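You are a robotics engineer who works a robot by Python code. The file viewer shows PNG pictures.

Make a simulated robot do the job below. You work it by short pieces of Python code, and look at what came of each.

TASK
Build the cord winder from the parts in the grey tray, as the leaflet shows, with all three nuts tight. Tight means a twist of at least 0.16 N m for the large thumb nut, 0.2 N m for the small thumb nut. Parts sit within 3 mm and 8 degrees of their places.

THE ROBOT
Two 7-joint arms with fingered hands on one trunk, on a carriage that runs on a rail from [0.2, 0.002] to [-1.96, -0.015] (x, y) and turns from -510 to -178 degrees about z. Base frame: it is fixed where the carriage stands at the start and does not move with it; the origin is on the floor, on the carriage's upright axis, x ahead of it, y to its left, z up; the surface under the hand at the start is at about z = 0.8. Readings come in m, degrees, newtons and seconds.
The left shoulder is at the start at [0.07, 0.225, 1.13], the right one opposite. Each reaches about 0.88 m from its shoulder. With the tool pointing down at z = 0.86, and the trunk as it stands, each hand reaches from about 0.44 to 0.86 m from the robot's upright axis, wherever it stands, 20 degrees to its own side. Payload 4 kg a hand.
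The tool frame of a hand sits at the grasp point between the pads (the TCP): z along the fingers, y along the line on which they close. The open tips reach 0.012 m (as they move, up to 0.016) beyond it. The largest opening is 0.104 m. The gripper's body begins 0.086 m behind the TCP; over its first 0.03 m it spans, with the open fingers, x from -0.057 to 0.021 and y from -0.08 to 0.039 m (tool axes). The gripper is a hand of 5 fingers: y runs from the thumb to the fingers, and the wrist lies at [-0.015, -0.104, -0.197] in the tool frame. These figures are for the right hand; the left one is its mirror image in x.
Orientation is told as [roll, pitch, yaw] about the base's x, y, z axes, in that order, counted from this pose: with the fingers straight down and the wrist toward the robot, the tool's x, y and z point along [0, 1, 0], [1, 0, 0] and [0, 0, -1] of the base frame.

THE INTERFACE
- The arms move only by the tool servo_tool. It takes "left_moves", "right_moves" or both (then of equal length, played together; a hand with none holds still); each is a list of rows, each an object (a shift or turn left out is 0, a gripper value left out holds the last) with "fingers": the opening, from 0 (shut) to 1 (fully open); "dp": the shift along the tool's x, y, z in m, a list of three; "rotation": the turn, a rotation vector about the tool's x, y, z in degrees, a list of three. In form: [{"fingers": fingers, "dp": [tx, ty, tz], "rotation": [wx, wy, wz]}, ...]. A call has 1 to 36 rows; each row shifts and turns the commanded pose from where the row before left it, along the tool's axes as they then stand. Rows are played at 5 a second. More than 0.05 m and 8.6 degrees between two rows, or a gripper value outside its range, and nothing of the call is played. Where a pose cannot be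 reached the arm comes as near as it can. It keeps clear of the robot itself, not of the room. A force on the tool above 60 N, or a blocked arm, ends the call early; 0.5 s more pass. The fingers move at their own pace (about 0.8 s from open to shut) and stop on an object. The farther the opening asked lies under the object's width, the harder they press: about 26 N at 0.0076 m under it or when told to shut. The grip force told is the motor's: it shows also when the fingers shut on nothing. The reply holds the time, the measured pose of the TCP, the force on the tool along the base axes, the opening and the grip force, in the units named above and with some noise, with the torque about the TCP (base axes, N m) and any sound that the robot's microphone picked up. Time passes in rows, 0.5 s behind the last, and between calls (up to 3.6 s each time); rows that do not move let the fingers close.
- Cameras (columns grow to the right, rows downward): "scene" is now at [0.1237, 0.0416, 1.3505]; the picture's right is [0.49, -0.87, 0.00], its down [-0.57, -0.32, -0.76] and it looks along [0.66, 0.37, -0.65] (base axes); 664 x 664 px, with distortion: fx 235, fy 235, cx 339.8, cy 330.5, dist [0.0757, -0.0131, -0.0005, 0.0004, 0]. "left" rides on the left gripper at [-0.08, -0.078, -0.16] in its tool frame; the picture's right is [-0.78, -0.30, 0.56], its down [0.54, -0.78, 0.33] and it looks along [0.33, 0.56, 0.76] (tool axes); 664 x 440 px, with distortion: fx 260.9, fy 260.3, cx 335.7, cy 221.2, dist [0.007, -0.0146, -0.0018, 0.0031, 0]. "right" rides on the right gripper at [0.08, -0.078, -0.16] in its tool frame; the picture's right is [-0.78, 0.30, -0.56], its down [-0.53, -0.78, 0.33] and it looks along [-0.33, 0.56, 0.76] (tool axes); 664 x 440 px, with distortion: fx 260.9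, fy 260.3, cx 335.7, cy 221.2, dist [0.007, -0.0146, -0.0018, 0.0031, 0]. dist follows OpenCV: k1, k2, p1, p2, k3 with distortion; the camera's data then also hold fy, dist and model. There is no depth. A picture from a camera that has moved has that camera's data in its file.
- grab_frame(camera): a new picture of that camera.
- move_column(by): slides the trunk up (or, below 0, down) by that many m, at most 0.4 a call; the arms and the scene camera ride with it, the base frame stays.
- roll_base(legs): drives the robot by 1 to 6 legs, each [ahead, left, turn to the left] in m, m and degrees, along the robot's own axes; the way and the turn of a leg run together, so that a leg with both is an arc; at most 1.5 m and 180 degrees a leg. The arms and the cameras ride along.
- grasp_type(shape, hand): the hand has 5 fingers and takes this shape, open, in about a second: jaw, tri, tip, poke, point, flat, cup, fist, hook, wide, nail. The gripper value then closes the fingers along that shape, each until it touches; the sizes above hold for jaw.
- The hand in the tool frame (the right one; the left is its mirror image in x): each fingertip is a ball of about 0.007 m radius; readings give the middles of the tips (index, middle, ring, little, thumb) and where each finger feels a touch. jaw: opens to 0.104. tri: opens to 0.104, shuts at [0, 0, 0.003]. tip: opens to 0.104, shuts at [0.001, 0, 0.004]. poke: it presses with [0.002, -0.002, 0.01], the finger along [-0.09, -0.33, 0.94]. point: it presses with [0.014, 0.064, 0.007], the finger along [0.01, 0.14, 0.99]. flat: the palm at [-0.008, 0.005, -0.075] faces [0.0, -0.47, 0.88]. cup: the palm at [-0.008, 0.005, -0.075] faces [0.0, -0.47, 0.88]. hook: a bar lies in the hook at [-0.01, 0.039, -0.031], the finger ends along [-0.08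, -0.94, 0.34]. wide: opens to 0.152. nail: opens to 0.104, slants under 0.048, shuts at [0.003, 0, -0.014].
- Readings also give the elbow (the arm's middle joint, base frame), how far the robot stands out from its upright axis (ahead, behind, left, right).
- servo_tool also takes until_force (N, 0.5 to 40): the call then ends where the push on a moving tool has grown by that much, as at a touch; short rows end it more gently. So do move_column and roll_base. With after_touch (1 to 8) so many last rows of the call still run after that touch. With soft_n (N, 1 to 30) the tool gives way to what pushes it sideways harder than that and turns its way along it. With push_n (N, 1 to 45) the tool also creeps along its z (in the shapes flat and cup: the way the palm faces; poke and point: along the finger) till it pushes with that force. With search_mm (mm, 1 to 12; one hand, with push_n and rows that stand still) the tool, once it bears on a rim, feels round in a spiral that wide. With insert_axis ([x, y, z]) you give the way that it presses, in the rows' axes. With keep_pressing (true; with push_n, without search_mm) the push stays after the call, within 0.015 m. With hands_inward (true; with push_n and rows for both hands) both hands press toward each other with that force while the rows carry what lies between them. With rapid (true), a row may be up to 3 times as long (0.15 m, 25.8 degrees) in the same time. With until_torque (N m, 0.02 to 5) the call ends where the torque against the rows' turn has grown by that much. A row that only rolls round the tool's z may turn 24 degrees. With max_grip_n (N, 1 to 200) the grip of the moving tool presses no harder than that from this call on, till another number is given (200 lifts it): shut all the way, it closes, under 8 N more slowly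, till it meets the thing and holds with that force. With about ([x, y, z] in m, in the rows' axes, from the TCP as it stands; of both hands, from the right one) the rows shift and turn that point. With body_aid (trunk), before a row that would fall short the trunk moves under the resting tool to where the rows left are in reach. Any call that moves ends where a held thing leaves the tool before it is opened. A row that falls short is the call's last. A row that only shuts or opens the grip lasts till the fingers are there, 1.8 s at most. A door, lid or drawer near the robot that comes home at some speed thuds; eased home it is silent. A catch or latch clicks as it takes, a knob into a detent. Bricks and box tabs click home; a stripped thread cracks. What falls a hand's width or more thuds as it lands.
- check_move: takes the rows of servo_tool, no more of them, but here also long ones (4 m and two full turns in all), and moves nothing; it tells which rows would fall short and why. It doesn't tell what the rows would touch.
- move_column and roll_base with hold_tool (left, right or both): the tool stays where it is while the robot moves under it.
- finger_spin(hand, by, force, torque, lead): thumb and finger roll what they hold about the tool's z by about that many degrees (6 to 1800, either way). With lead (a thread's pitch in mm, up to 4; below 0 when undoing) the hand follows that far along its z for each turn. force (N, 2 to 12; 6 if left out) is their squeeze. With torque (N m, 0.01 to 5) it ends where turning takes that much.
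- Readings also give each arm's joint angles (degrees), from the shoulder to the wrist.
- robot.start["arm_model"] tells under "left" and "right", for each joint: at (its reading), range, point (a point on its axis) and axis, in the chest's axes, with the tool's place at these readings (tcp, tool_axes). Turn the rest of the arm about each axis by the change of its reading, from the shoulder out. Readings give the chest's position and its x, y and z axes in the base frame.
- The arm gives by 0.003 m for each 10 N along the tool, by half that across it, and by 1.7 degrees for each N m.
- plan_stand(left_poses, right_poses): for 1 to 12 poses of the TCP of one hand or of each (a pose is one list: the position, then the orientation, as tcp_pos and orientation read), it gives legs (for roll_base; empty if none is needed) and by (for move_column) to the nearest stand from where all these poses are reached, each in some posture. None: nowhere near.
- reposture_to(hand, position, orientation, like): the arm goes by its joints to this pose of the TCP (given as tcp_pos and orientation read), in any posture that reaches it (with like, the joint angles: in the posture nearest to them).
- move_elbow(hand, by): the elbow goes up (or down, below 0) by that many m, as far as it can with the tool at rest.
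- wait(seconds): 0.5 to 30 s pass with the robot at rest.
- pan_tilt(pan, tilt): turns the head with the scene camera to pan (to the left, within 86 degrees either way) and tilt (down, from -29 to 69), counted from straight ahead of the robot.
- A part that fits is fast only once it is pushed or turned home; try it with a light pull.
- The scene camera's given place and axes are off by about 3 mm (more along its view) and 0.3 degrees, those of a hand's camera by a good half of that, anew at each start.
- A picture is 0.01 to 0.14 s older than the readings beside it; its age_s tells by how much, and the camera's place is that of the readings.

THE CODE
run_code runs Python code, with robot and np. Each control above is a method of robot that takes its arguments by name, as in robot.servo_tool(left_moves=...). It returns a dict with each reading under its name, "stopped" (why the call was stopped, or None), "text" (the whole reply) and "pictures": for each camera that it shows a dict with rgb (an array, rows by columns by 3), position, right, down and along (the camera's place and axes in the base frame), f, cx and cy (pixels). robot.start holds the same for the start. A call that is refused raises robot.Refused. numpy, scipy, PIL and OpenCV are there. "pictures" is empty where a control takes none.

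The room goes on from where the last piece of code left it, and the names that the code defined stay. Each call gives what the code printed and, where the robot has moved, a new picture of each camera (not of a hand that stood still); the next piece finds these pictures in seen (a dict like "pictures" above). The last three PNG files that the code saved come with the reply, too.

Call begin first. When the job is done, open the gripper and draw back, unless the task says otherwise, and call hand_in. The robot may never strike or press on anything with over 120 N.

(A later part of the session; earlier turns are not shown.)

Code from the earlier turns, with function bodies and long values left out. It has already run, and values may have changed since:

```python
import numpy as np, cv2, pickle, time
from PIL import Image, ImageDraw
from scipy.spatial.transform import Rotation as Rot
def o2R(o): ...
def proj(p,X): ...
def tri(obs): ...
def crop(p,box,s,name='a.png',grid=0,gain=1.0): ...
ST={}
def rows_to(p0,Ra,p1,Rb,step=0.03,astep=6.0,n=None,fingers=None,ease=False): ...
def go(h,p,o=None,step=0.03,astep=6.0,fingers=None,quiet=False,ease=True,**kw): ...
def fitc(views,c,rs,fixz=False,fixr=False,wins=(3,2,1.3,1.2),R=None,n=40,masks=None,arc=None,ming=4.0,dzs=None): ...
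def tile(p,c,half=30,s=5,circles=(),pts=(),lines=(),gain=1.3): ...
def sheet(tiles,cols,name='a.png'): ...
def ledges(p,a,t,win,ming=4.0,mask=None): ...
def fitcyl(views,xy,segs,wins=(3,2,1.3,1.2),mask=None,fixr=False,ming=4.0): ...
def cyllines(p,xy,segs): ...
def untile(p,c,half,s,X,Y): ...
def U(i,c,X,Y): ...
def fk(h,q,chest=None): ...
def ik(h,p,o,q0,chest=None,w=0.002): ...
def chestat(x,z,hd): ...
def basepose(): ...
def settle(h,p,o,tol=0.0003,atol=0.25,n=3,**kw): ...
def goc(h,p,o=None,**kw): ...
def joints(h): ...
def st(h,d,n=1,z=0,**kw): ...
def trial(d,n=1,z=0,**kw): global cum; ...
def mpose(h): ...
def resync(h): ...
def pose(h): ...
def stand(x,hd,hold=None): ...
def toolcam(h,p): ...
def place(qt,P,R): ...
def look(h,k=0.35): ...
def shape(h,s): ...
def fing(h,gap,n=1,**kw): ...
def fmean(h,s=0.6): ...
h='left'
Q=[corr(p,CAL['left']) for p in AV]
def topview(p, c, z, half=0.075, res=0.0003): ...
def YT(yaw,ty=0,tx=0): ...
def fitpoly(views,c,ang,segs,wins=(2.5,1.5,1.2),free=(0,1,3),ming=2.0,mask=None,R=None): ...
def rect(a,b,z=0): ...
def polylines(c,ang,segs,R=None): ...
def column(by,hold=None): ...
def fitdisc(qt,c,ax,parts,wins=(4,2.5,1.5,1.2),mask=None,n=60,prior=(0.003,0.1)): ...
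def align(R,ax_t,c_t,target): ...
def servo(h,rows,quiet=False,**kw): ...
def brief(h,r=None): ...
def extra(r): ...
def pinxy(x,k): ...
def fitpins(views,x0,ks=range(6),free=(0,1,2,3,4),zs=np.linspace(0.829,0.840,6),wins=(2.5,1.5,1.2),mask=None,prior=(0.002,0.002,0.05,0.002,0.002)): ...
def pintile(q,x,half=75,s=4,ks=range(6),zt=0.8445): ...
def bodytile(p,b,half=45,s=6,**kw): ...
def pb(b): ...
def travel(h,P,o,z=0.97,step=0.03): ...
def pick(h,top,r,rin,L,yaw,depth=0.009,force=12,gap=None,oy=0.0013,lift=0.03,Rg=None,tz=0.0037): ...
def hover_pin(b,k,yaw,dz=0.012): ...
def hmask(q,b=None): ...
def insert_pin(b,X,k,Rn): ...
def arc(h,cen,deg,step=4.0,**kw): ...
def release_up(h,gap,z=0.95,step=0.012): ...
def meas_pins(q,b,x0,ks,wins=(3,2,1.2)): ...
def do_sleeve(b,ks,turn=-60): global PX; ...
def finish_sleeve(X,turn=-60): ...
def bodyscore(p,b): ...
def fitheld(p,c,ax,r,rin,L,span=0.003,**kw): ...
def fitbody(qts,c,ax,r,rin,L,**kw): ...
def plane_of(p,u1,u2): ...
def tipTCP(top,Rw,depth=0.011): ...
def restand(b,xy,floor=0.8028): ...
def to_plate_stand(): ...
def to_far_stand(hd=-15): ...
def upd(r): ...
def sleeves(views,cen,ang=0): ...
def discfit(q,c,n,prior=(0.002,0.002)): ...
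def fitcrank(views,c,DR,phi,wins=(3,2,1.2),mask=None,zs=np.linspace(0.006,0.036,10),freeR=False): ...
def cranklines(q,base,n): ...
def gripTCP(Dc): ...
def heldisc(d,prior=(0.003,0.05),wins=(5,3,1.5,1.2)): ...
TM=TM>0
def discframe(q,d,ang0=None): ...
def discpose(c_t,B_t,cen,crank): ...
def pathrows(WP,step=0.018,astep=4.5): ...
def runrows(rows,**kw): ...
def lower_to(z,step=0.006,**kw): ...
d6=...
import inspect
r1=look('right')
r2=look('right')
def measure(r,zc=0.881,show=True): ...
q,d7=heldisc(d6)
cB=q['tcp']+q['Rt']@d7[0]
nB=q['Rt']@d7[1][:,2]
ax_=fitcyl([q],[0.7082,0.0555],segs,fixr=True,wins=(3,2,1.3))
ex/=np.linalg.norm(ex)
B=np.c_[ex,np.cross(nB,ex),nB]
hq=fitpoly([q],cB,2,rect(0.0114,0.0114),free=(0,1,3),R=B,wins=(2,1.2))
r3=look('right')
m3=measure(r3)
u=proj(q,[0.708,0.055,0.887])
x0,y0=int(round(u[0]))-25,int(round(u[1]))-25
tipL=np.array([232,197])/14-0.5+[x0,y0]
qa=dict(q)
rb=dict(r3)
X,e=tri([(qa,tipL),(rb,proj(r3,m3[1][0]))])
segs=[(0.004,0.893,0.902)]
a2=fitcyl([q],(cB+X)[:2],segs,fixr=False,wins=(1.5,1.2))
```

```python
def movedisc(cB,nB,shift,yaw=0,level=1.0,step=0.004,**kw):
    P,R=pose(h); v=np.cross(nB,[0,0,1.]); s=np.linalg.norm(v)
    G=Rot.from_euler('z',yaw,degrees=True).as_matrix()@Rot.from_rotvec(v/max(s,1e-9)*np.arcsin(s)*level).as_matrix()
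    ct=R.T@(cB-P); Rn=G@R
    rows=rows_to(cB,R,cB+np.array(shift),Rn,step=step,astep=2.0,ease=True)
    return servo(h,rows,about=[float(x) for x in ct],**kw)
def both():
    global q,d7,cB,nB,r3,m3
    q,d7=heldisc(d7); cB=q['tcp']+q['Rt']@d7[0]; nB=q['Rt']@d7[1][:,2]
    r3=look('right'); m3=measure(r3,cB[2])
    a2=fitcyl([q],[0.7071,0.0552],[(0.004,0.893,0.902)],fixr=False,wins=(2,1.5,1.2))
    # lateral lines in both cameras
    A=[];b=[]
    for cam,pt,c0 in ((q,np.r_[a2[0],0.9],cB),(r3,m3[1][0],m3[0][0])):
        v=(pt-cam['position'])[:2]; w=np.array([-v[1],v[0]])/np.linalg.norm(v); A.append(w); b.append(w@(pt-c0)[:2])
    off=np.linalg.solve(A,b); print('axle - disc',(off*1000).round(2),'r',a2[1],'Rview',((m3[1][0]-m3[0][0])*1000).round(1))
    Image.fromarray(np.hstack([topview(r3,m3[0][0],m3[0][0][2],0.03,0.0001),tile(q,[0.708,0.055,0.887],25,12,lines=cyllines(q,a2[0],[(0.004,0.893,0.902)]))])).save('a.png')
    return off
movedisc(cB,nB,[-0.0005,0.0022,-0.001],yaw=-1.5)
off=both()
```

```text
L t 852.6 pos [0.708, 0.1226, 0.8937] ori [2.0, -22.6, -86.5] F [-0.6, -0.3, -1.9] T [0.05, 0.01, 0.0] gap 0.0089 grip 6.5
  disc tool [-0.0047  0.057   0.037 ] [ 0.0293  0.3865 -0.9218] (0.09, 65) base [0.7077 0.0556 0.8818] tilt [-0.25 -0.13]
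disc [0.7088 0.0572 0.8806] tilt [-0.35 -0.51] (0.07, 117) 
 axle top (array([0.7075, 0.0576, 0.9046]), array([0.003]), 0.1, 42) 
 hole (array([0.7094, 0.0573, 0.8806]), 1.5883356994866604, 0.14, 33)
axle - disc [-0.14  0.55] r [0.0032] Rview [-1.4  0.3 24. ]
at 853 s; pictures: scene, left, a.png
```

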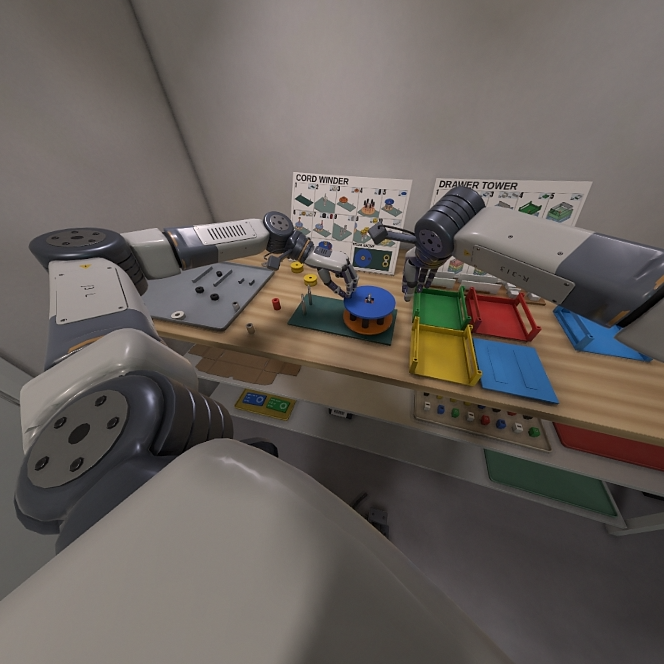

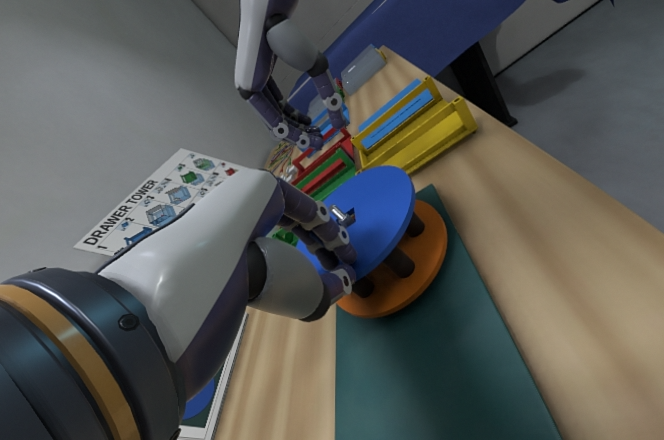

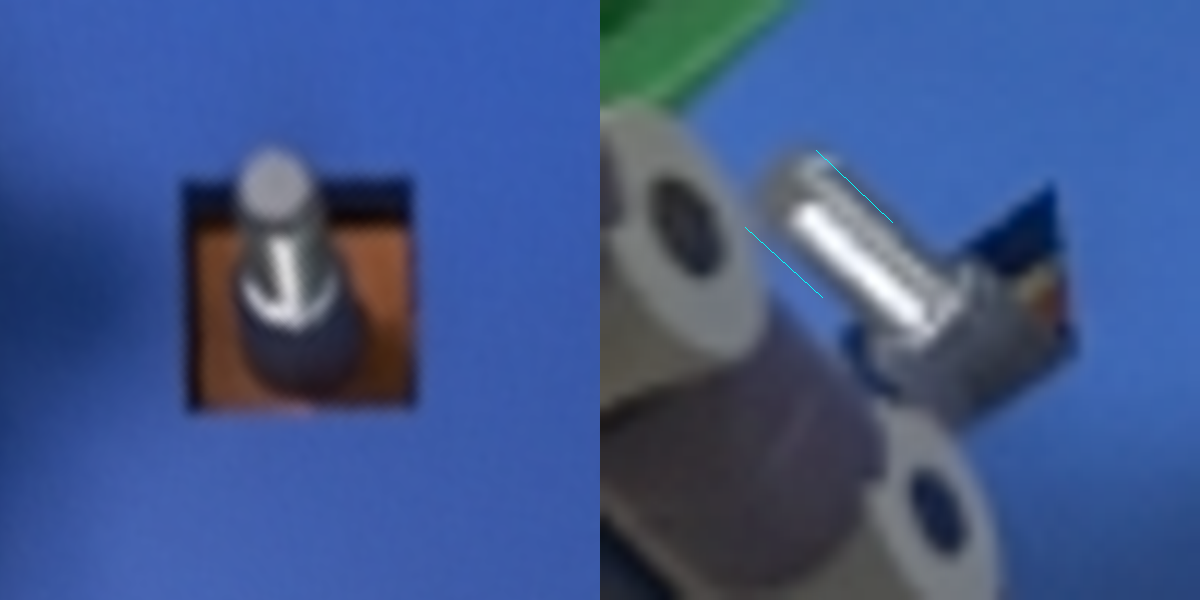

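```python
segs=[(0.004,0.893,0.902)]
res=[]
for dx in (-0.002,-0.001,0,0.001):
    a2=fitcyl([q],[0.7071+dx,0.0552],segs,fixr=False,wins=(1.2,1.2)); print(dx,a2); res.append(a2)
a2=min(res,key=lambda a:abs(a[1][0]-0.004))
A=[];b=[]
for cam,pt,c0 in ((q,np.r_[a2[0],0.9],cB),(r3,m3[1][0],m3[0][0])):
    v=(pt-cam['position'])[:2]; w=np.array([-v[1],v[0]])/np.linalg.norm(v); A.append(w); b.append(w@(pt-c0)[:2])
off=np.linalg.solve(A,b); print('axle - disc',(off*1000).round(2))
fl=fitc([r3],[0.7075,0.0576,0.8257],[0.07],fixr=True,arc=(95,215),wins=(3,2,1.3)); print('flange R',fl)
Image.fromarray(np.hstack([tile(r3,[0.708,0.057,0.878],25,12,lines=polylines([0.7075,0.0576,0.872],1.3,rect(0.011,0.011)),circles=[([0.7075,0.0576,0.872],0.006),([0.7075,0.0576,0.888],0.006)]),tile(q,[0.708,0.055,0.887],25,12,lines=cyllines(q,a2[0],[(0.004,0.893,0.902)]))])).save('a.png')
```

```text
-0.002 (array([0.705 , 0.0551]), array([0.0039]), 0.07, 12)
-0.001 (array([0.7061, 0.0552]), array([0.0029]), 0.08, 22)
0 (array([0.7072, 0.0552]), array([0.0039]), 0.09, 23)
0.001 (array([0.708 , 0.0551]), array([0.0032]), 0.05, 23)
axle - disc [-0.83  0.43]
flange R (array([0.7078, 0.0567, 0.8236]), array([0.07]), 0.11, 30)
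at 853 s; pictures: a.png
```

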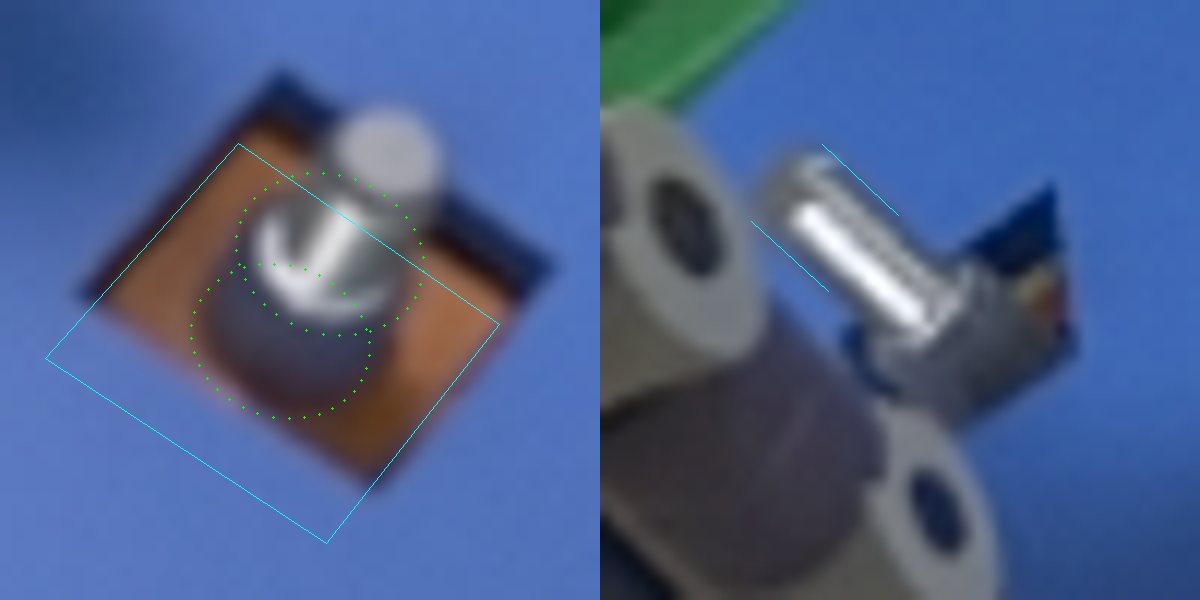

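```python
movedisc(cB,nB,[-0.0006,0.0003,-0.005],yaw=0,step=0.002,until_force=2)
off=both()
```

```text
L t 854.1 pos [0.707, 0.124, 0.8893] ori [2.1, -22.8, -86.5] F [1.1, 0.2, -1.4] T [0.05, 0.01, 0.0] gap 0.0089 grip 6.3
  disc tool [-0.0046  0.0576  0.0379] [ 0.0317  0.3836 -0.923 ] (0.07, 65) base [0.7072 0.0556 0.8757] tilt [-0.06  0.06]
disc [0.7077 0.0578 0.876 ] tilt [-0.38 -0.56] (0.07, 114) 
 axle top (array([0.7075, 0.0575, 0.9046]), array([0.0029]), 0.07, 42) 
 hole (array([0.7081, 0.0579, 0.876 ]), 1.3138464689495728, 0.21, 35)
axle - disc [-0.31 -0.32] r [0.0029] Rview [-0.1 -0.3 28.6]
at 854 s; pictures: scene, left, a.png
```

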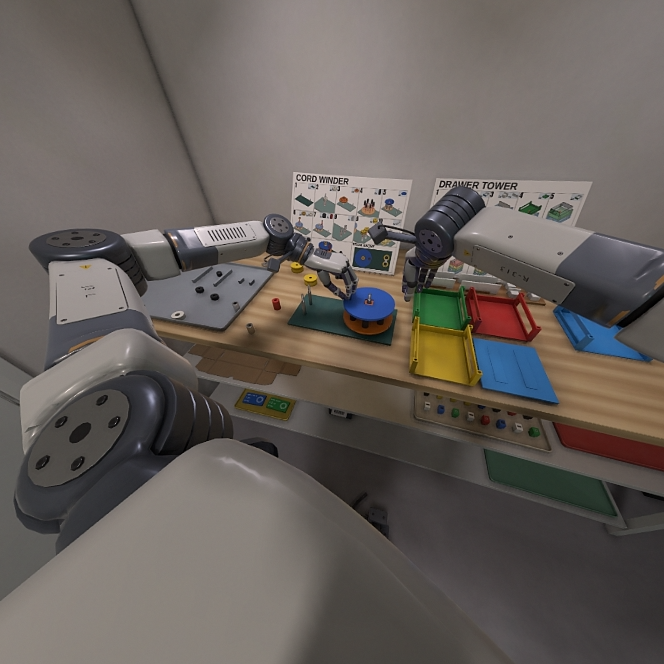

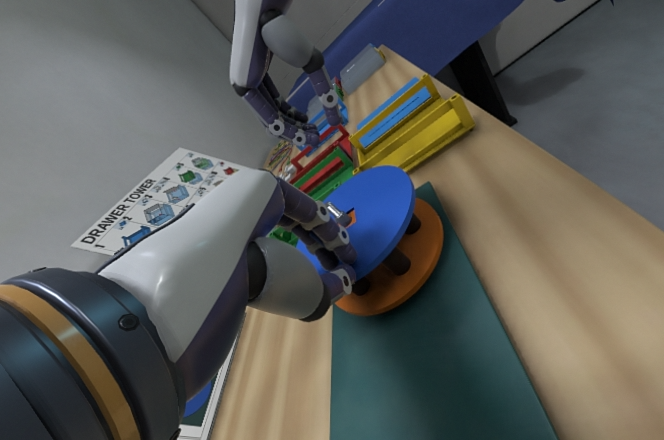

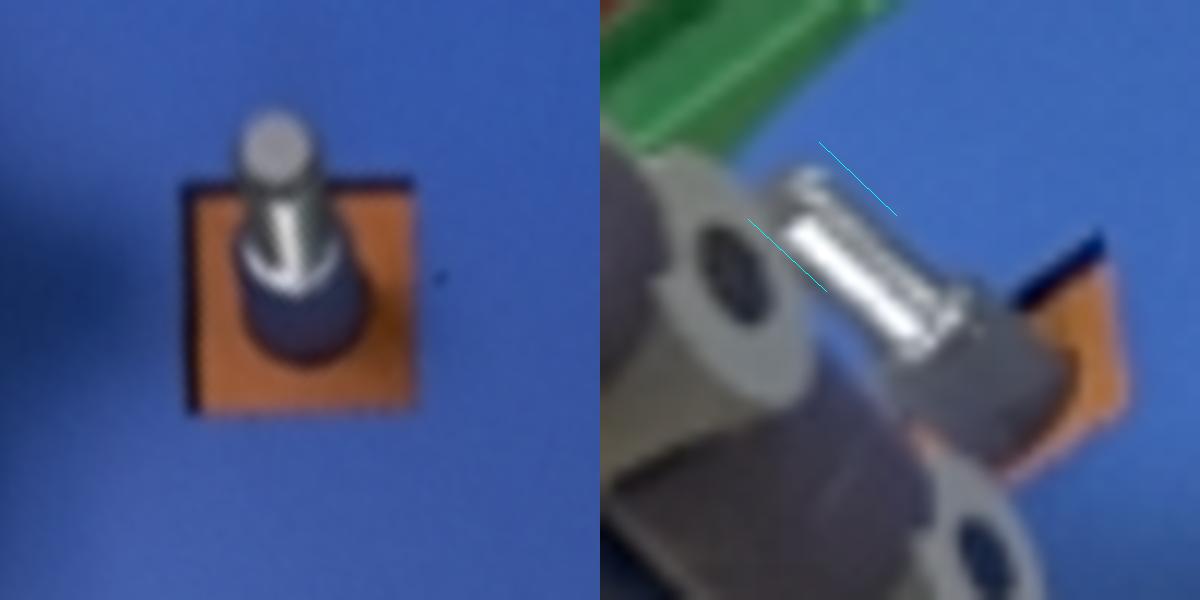

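```python
movedisc(cB,nB,[0,-0.0002,-0.005],yaw=0,step=0.0015,until_force=2)
off=both(); print(fmean(h))
```

```text
L t 855.7 pos [0.7073, 0.1246, 0.885] ori [2.1, -22.8, -86.5] F [0.6, 0.2, -0.4] T [0.04, 0.0, 0.02] gap 0.0089 grip 6.6
  disc tool [-0.0047  0.0575  0.0375] [ 0.03    0.3834 -0.9231] (0.05, 65) base [0.7076 0.0557 0.8719] tilt [-0.12  0.1 ]
disc [0.7082 0.0576 0.8723] tilt [-0.38 -0.38] (0.08, 114) 
 axle top (array([0.7076, 0.0574, 0.9046]), array([0.0029]), 0.06, 42) 
 hole (array([0.7083, 0.0572, 0.8723]), 1.7648376050177816, 0.34, 35)
axle - disc [-0.82 -0.24] r [0.0028] Rview [-0.7 -0.2 32.3]
[-0.11  0.21  0.02]
at 856 s; pictures: scene, left, a.png
```

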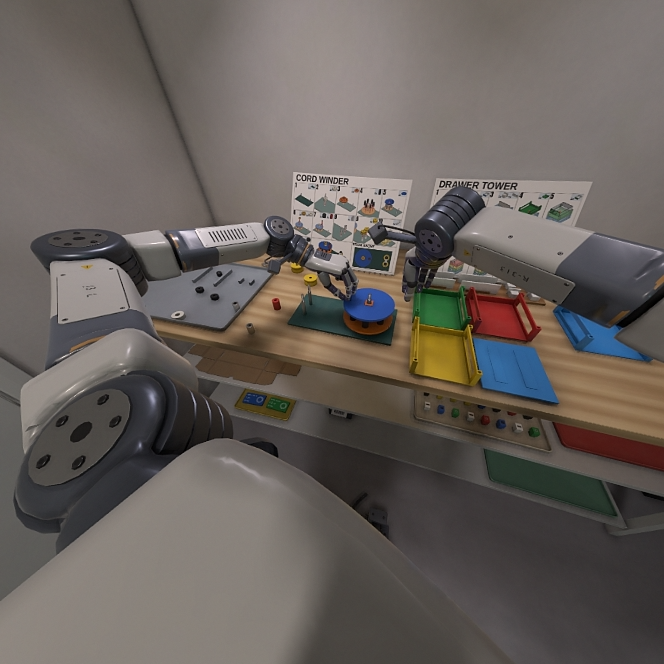

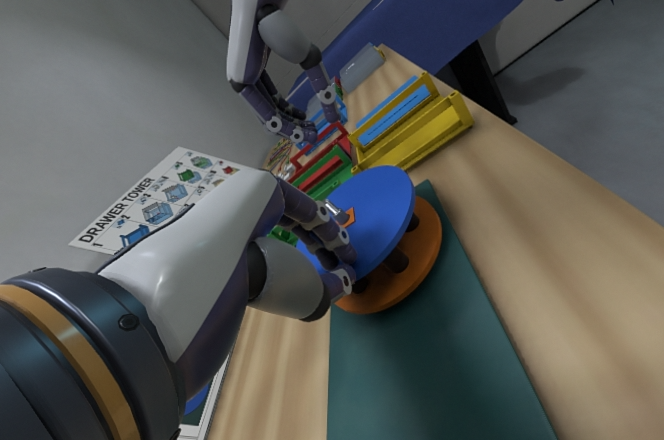

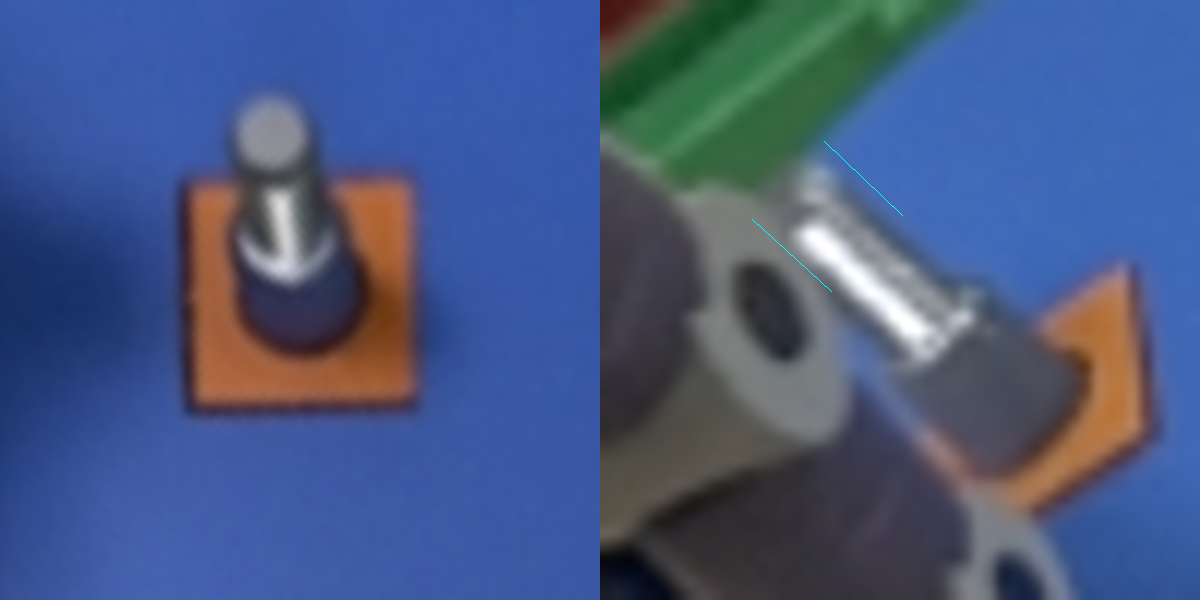

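```python
fing(h,0.028,2)
P,R=pose(h)
go(h,P+[0,-0.001,0.02],R,step=0.005,until_force=3)
go(h,P+[0,-0.001,0.07],R,step=0.012,until_force=3)
r3=look('right'); m3=measure(r3,0.872)
crop(r3,(100,100,330,320),4,'a.png',gain=1.2)
```

```text
L t 857.7 pos [0.7063, 0.1228, 0.8839] ori [2.1, -22.8, -86.5] F [-0.4, -0.7, 0.2] T [0.0, -0.02, 0.01] gap 0.0297 grip 0.1
L t 859.6 pos [0.7063, 0.1241, 0.9041] ori [2.2, -22.7, -86.5] F [0.0, -0.4, -0.2] T [0.01, 0.0, -0.03] gap 0.0291 grip 0.1
L t 862.1 pos [0.7046, 0.1224, 0.9537] ori [2.1, -22.7, -86.5] F [-0.7, 0.7, -0.3] T [-0.02, -0.03, 0.03] gap 0.0291 grip 0.1
disc [0.7085 0.0569 0.8722] tilt [-0.41 -0.52] (0.07, 122) 
 axle top (array([0.7068, 0.0571, 0.9046]), array([0.0037]), 0.08, 36) 
 hole (array([0.709 , 0.0575, 0.8722]), 1.213700827925421, 0.32, 35)
at 862 s; pictures: scene, left, a.png
```

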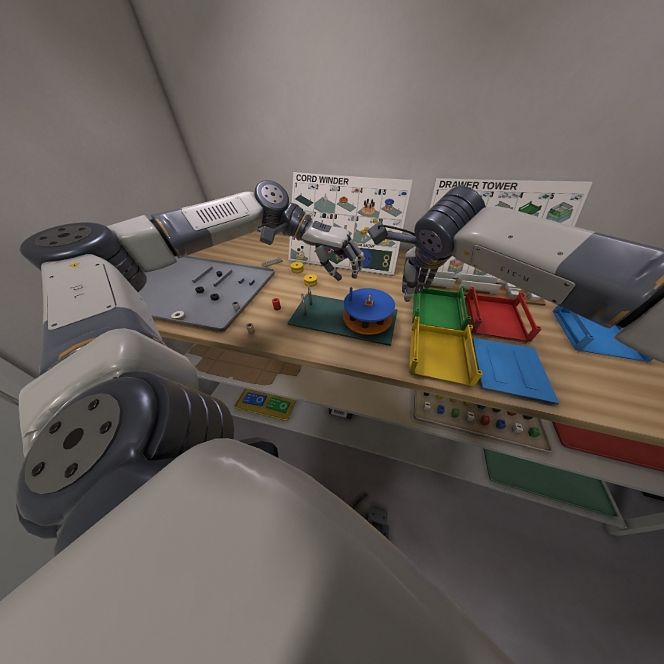

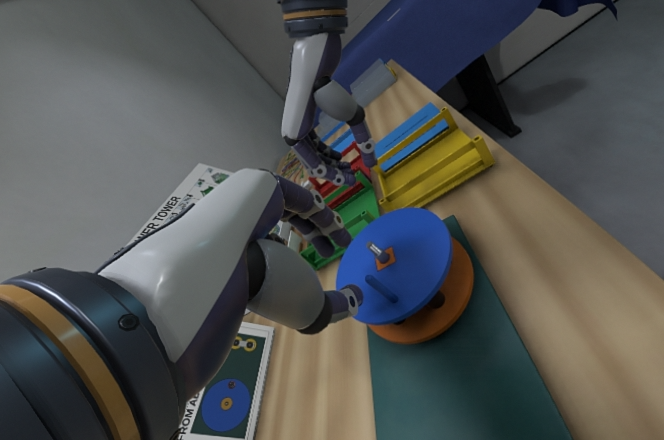

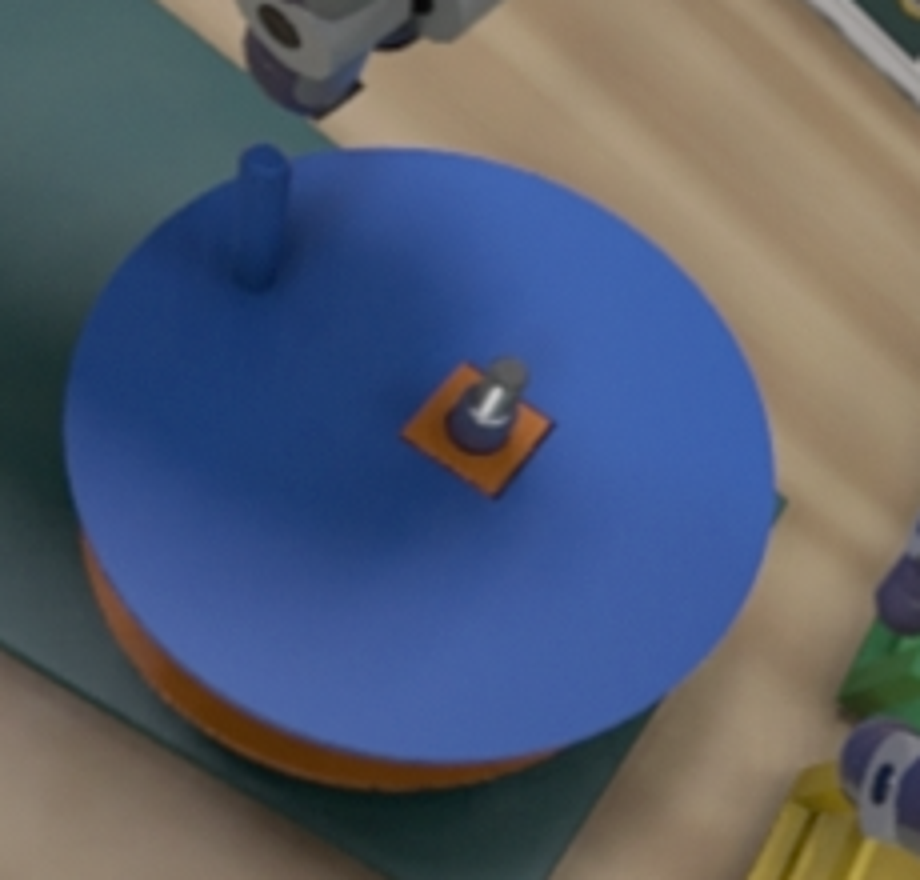

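```python
goc('right',(0.68,-0.04,1.0),(0,0,5),step=0.02,quiet=True)
goc('right',(0.36,-0.42,1.0),(0,0,-12),step=0.035,quiet=True)
goc('right',(0.342,-0.439,0.98),(0,0,-15),step=0.02); joints('right')
P,R=pose(h); goc(h,P+[0,0.03,0.04],R,step=0.02)
WB=np.array([0.5834,0.5888,0.8148])
ds=[(np.linalg.norm(p['position']-WB),i) for i,p in enumerate(Q) if (0<proj(p,WB)[0]<664 and 0<proj(p,WB)[1]<440)]
ds.sort(); print(ds)
sheet([topview(Q[i],[0.60,0.63],0.812,0.15,0.0005) for _,i in ds[:4]],2)
print(ST['chest position'],basepose()); joints(h)
```

```text
R t 869.2 pos [0.3422, -0.441, 0.9815] ori [-0.1, -0.1, -14.8] F [0.6, -0.5, -0.2] T [0.0, -0.03, -0.03] gap 0.0163 grip 0.1
   j [107.8, 80.6, -82.9, 132.6, -96.4, 78.8, -136.4] elbow [-0.0378, -0.5643, 1.0857] out [0.573, 2.087, 0.62, 1.08]
L t 870.7 pos [0.7061, 0.1522, 0.9941] ori [2.0, -22.7, -86.5] F [-0.6, -0.5, 0.1] T [-0.02, -0.02, -0.02] gap 0.0291 grip 0.1
[(np.float64(0.2495078651010188), 2), (np.float64(0.2594647399048551), 5), (np.float64(0.2655715790404574), 1), (np.float64(0.27651590464324005), 0), (np.float64(0.2830014818322776), 3), (np.float64(0.35177472002026655), 7), (np.float64(0.37008084400462476), 6), (np.float64(0.4030954640322815), 10)]
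[0.0714, 0.0012, 1.059] (0.0714, np.float64(-24.955624958871102))
   j [111.9, 84.1, -101.1, 87.7, 142.6, -67.6, -64.1] elbow [0.4191, 0.4589, 1.0731] out [0.561, 2.087, 0.628, 1.08]
at 871 s; pictures: scene, right, left, a.png
```

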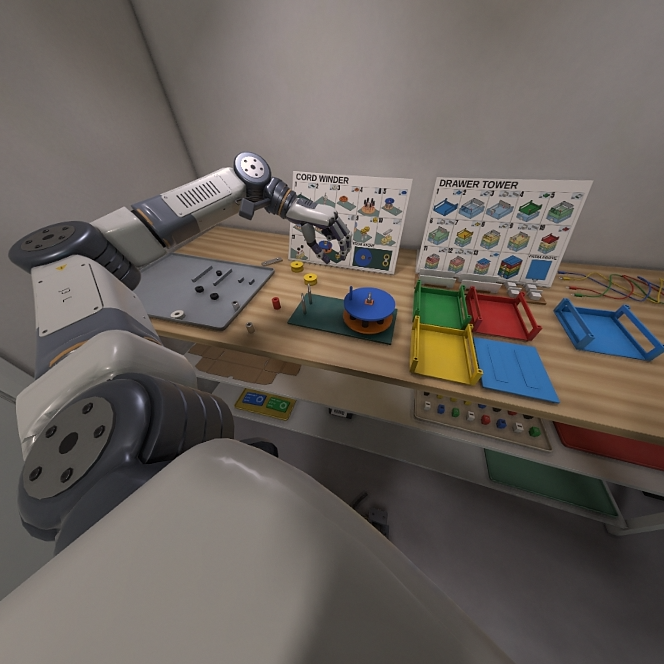

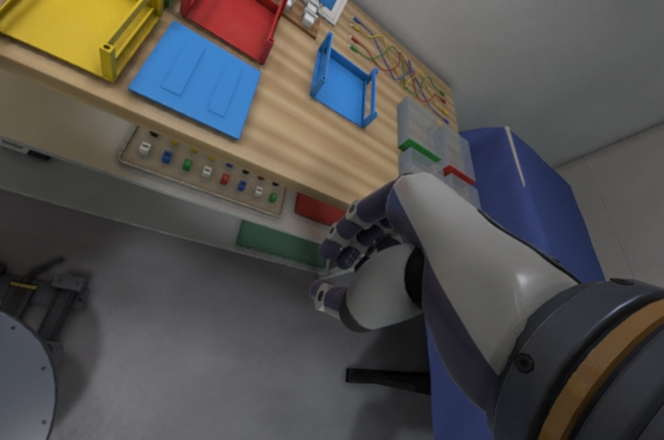

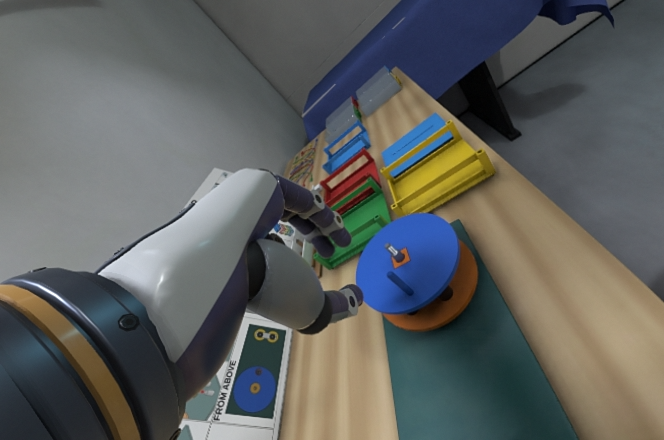

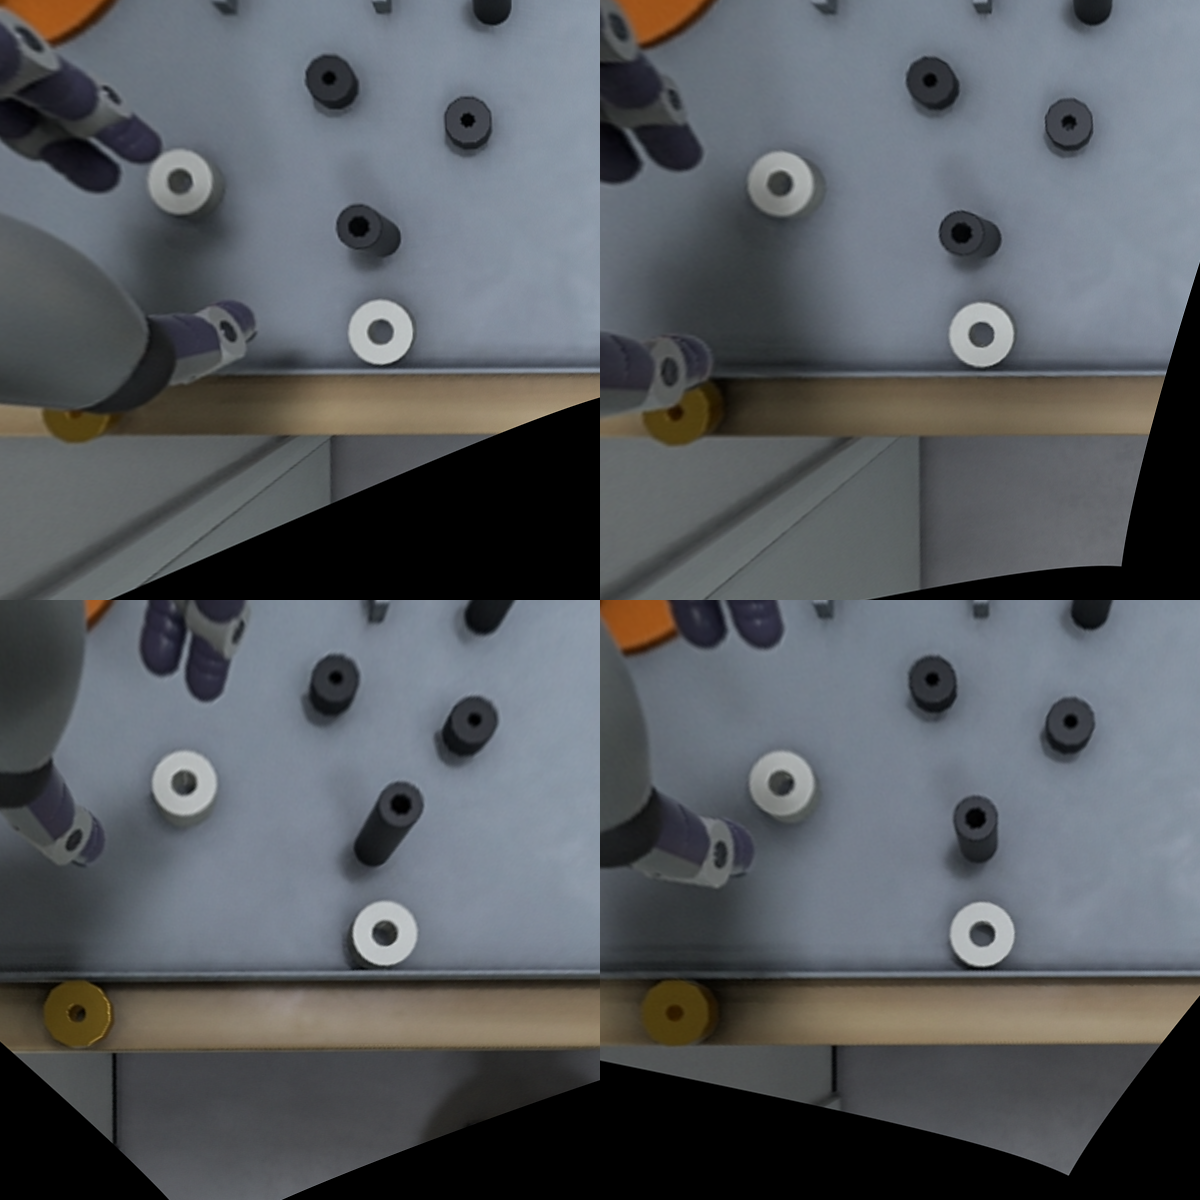

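```python
print([k for k in ST if 'left' in k])
def tips(h='left'):
    k=[k for k in ST if k.startswith(h) and 'tip' in k][0]; P,R=mpose(h); return (np.array(ST[k])-P)@R
print(tips())
goc(h,[0.69,0.22,1.0],[0,0,-50],step=0.02); joints(h)
to_plate_stand(); brief(h); joints(h)
qq=np.array(ST['left_joint angles'])
for name,X in (('WB',[0.5834,0.5888,0.816]),('nut',[0.544,0.7423,0.812])):
  for yaw in (-90,-70,-50,0,50,70,90):
    r_=ik(h,np.array(X),[0,0,yaw],qq); print(name,yaw,r_[0].round(0),round(r_[1],4),round(r_[2],1))
```

```text
['left_tcp_pos', 'left_orientation', 'left_ft_force', 'left_ft_torque', 'left_finger_gap', 'left_finger_force', 'left_shape', 'left_fingertips', 'left_joint angles', 'left_elbow', 'trunk travel left (down, up)', "left joints allow a turn about the tool's z of", 'left_mean force', 'stopped in row 15 (left hand)', 'stopped in row 11 (left hand)', 'stopped in row 18 (left hand)', 'stopped in row 17 (left hand)', 'stopped in row 14 (left hand)', 'stopped in row 13 (left hand)', 'stopped in row 2 (left hand)', 'left hand out of reach, approached as far as the arm can']
[[-0.7528 -0.3021  0.9221]
 [-0.7381 -0.3004  0.9218]
 [-0.7253 -0.2967  0.9889]
 [-0.7129 -0.2975  0.9959]
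 [-0.7491 -0.2622  0.9397]]
L t 873.4 pos [0.6903, 0.2205, 0.9991] ori [-0.2, -0.2, -49.8] F [-0.2, 0.7, 0.5] T [-0.02, -0.05, 0.01] gap 0.0291 grip 0.1
   j [117.7, 89.6, -93.9, 101.4, 102.8, -76.9, -11.3] elbow [0.3898, 0.4763, 1.067] out [0.53, 2.087, 0.622, 1.08]
chest [0.0706, 0.0009, 1.1293] None
stand [  0.089 -24.956] chest z 1.1299 None
   j [114.4, 117.0, -95.6, 98.9, 71.3, -71.9, 16.1] elbow [0.2669, 0.5085, 1.0718] out [0.489, 2.105, 0.766, 1.088]
L t 879.8 pos [0.6804, 0.5001, 0.9695] ori [0.0, -0.1, 9.9] F [-0.6, 0.1, 0.3] T [0.02, 0.01, -0.04] gap 0.0291 grip 0.0
   j [114.4, 117.0, -95.6, 98.9, 71.3, -71.9, 16.1] elbow [0.2669, 0.5085, 1.0718] out [0.489, 2.105, 0.766, 1.088]
WB -90 [  48.   95.  -96.   38.  159.  -92. -137.] 0.0001 4.7
WB -70 [ 110.  109. -122.   49.  130.  -86. -108.] 0.0 25.0
WB -50 [ 109.  117. -115.   61.  124.  -74.  -88.] 0.0 29.7
WB 0 [  87.  127. -110.   88.  109.  -33.  -25.] 0.0 20.3
WB 50 [ 51. 120. -96. 102.  49. -35.  93.] 0.0002 26.6
WB 70 [  71.  118. -102.  102.   50.  -59.  100.] 0.0002 29.1
WB 90 [  70.  112. -100.   99.   55.  -73.  115.] 0.0002 34.5
nut -90 [ 161.  100. -139.    7.   84. -103. -151.] 0.6015 4.9
nut -70 [ 148.  102. -133.    7.  100.  -97. -134.] 0.4941 4.9
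nut -50 [ 142.  103. -129.    7.  110.  -91. -118.] 0.3267 5.0
nut 0 [ 123.  123. -106.   45.   99.  -64.  -58.] 0.0 24.2
nut 50 [  85.  123. -112.   73.   77.  -33.   38.] 0.0001 23.7
nut 70 [  49.  115. -103.   75.   76.  -28.   80.] 0.0003 31.9
nut 90 [  85.  116. -111.   73.   59.  -59.   89.] 0.0002 31.0
at 880 s; pictures: scene, right, left
```

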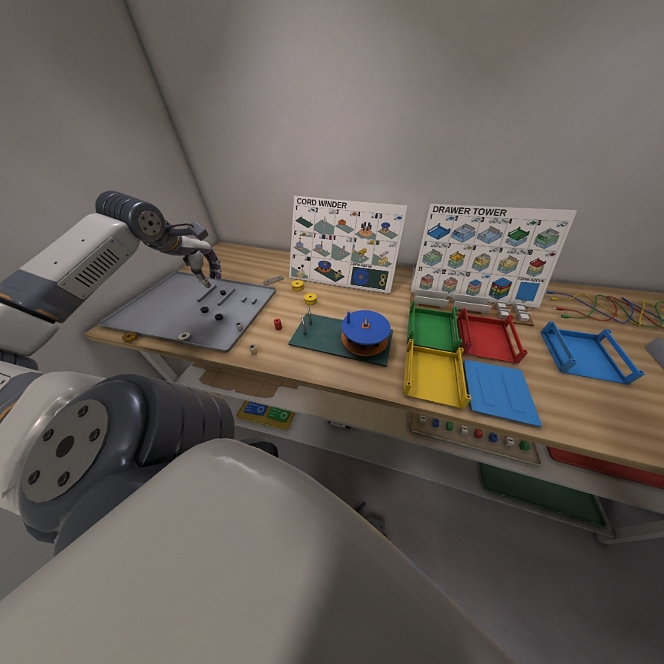

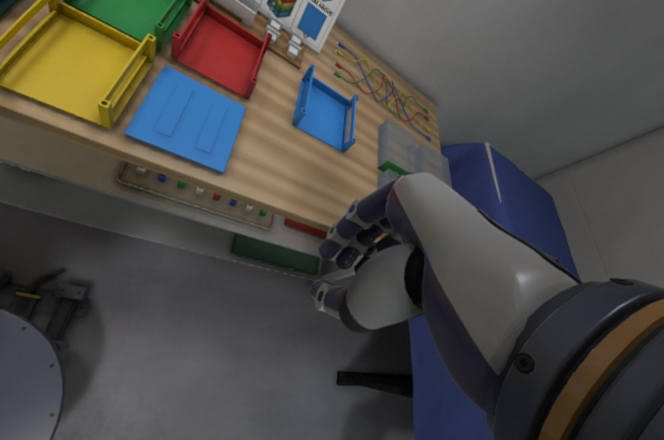

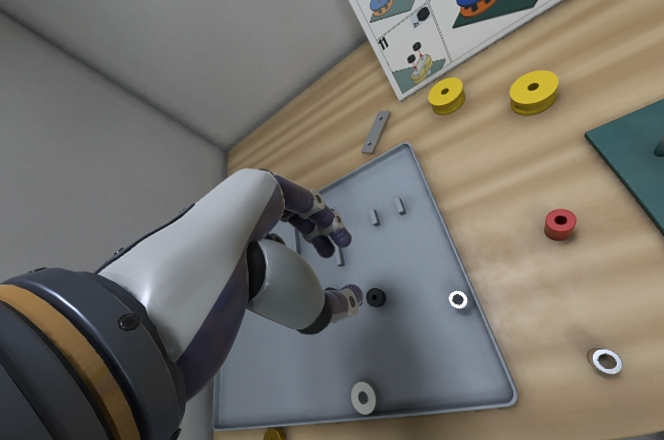

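```python
print(np.array(ST['left_fingertips']))
TQ=look(h)
WB=np.array([0.5834,0.5888,0.8148])
goc(h,[0.60,0.56,0.97],[0,0,50],quiet=True)
bw=pick(h,WB,0.0159,0.0063,0.011,85,depth=0.0012,force=10,lift=0.03)
```

```text
[[-0.0074  0.0213  0.0031]
 [ 0.0073  0.021   0.0045]
 [ 0.0242 -0.0072 -0.0555]
 [ 0.0369 -0.0082 -0.0619]
 [-0.0004 -0.0219  0.0024]]
L t 887.5 pos [0.5846, 0.5873, 0.8676] ori [0.2, 0.0, 85.2] F [0.8, 0.3, 0.5] T [-0.01, 0.01, 0.01] gap 0.0474 grip 0.0
   j [108.3, 120.8, -108.6, 102.6, 43.5, -91.7, 93.0] elbow [0.2409, 0.511, 1.0712] out [0.489, 2.105, 0.802, 1.088]
  top [583.87 589.8  814.8 ] bot [583.87 589.8  803.8 ] tilt [-0.  0.] 0.11
  top [583.71 589.2  814.8 ] bot [583.71 589.2  803.8 ] tilt [-0.02  0.01] 0.12
L t 893.6 pos [0.5834, 0.5876, 0.8188] ori [0.2, 0.1, 85.2] F [-0.7, -0.3, -0.3] T [0.02, 0.0, 0.01] gap 0.022 grip 9.8
  touch [[-0.0058, 0.0115, 0.0037], [0.0091, 0.0135, 0.0043], None, None, [0.0003, -0.0155, 0.0028]]
  top [ 1.24 -1.01  2.87] bot [ 1.11 -0.98 13.87] tilt [ 0.72 -0.17] 0.12
L t 895.5 pos [0.5821, 0.5885, 0.8475] ori [0.2, 0.1, 85.2] F [0.6, -0.2, -0.2] T [-0.03, -0.04, 0.02] gap 0.0224 grip 9.9
  top [ 1.51 -0.93  2.87] bot [ 1.64 -1.23 13.86] tilt [-0.65  1.56] 0.15
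at 896 s; pictures: scene, left, a.png
```

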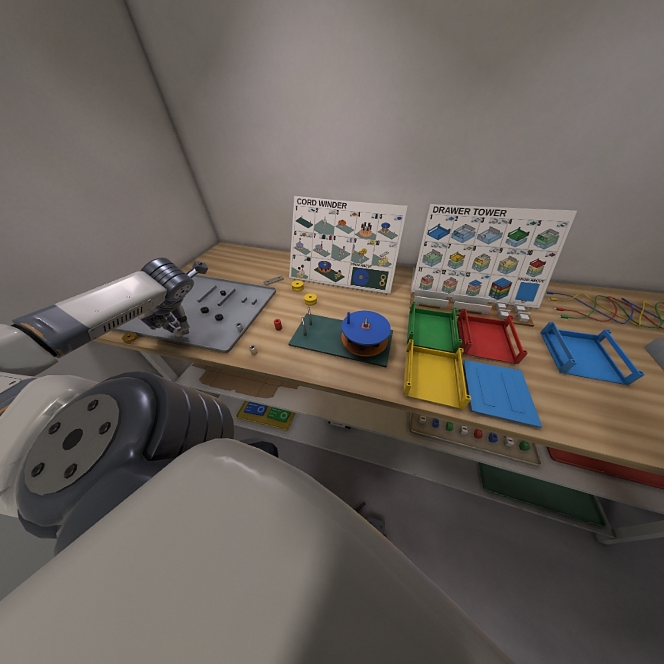

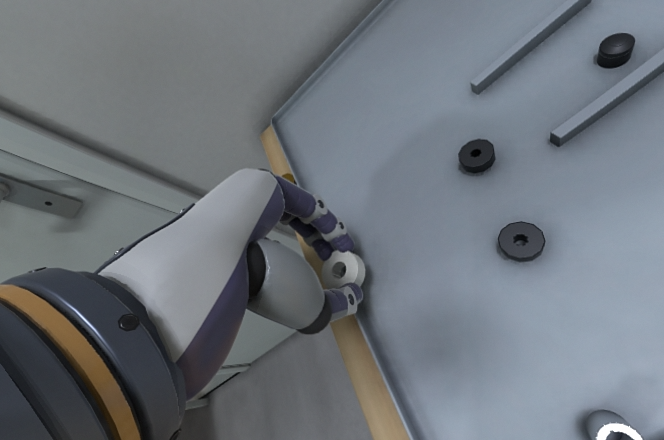

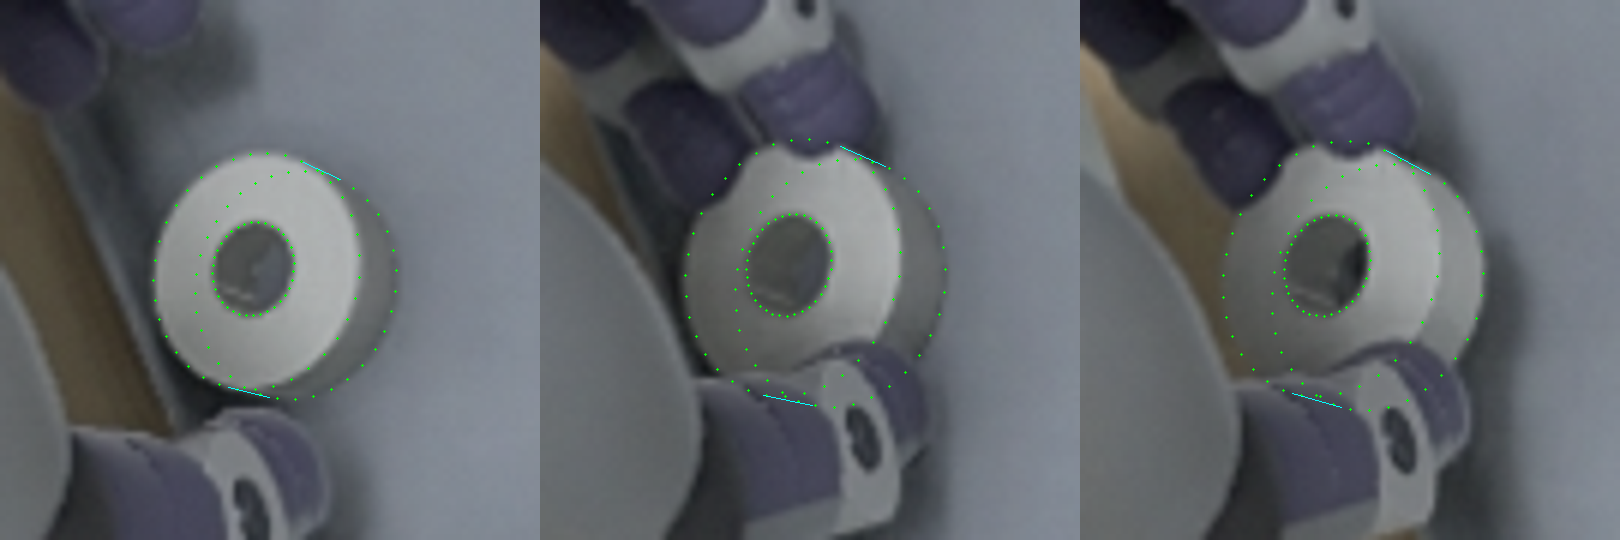

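```python
AX=np.array([0.7082,0.0568])
Rp=o2R([0,0,-25])
Pn,Rn=align(Rp,bw['ax'],bw['bot'],np.r_[AX,0.93])
P,R=pose(h); goc(h,[P[0],P[1],0.97],R,step=0.015,quiet=True)
goc(h,[0.66,0.35,0.97],[0,0,25],step=0.02,astep=5,quiet=True)
goc(h,[Pn[0],Pn[1],0.97],Rn,step=0.02,astep=5,quiet=True); qa=look(h)
goc(h,Pn,Rn,step=0.01); qb=look(h)
bw2=fitbody(qb['tool'],bw['c'],bw['ax'],0.0159,0.0063,0.011); pb(bw2)
for p in (qa,qb):
    dd=fitdisc(p,[0.708,0.0565,0.872],[0,0,1],[(0.070,0)],wins=(5,3,1.5,1.2),n=120,prior=(0.005,0.003),mask=TM); print(dd[0],dd[2:])
segs=[(0.006,0.875,0.886),(0.004,0.891,0.902)]
a3=fitcyl([qb],AX,segs,fixr=True,wins=(2,1.3,1.2),mask=TM); print(a3)
sheet([bodytile(qb['tool'],bw2),tile(qb,np.r_[AX,0.895],45,6,lines=cyllines(qb,a3[0],segs)),tile(qa,np.r_[AX,0.895],45,6,lines=cyllines(qa,a3[0],segs))],3)
```

```text
L t 907.3 pos [0.7079, 0.0552, 0.9458] ori [-0.6, -1.5, -25.0] F [-0.3, 0.0, 0.0] T [-0.01, -0.02, -0.02] gap 0.0223 grip 9.6
  top [ 3.04 -1.09  2.85] bot [ 3.31 -1.35 13.85] tilt [-1.42  1.35] 0.12
[0.7079 0.0563 0.8731] (0.1, 96)
[0.7078 0.0555 0.8727] (0.15, 92)
(array([0.7138, 0.0587]), array([0.006, 0.004]), 0.09, 30)
at 907 s; pictures: scene, left, a.png
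```

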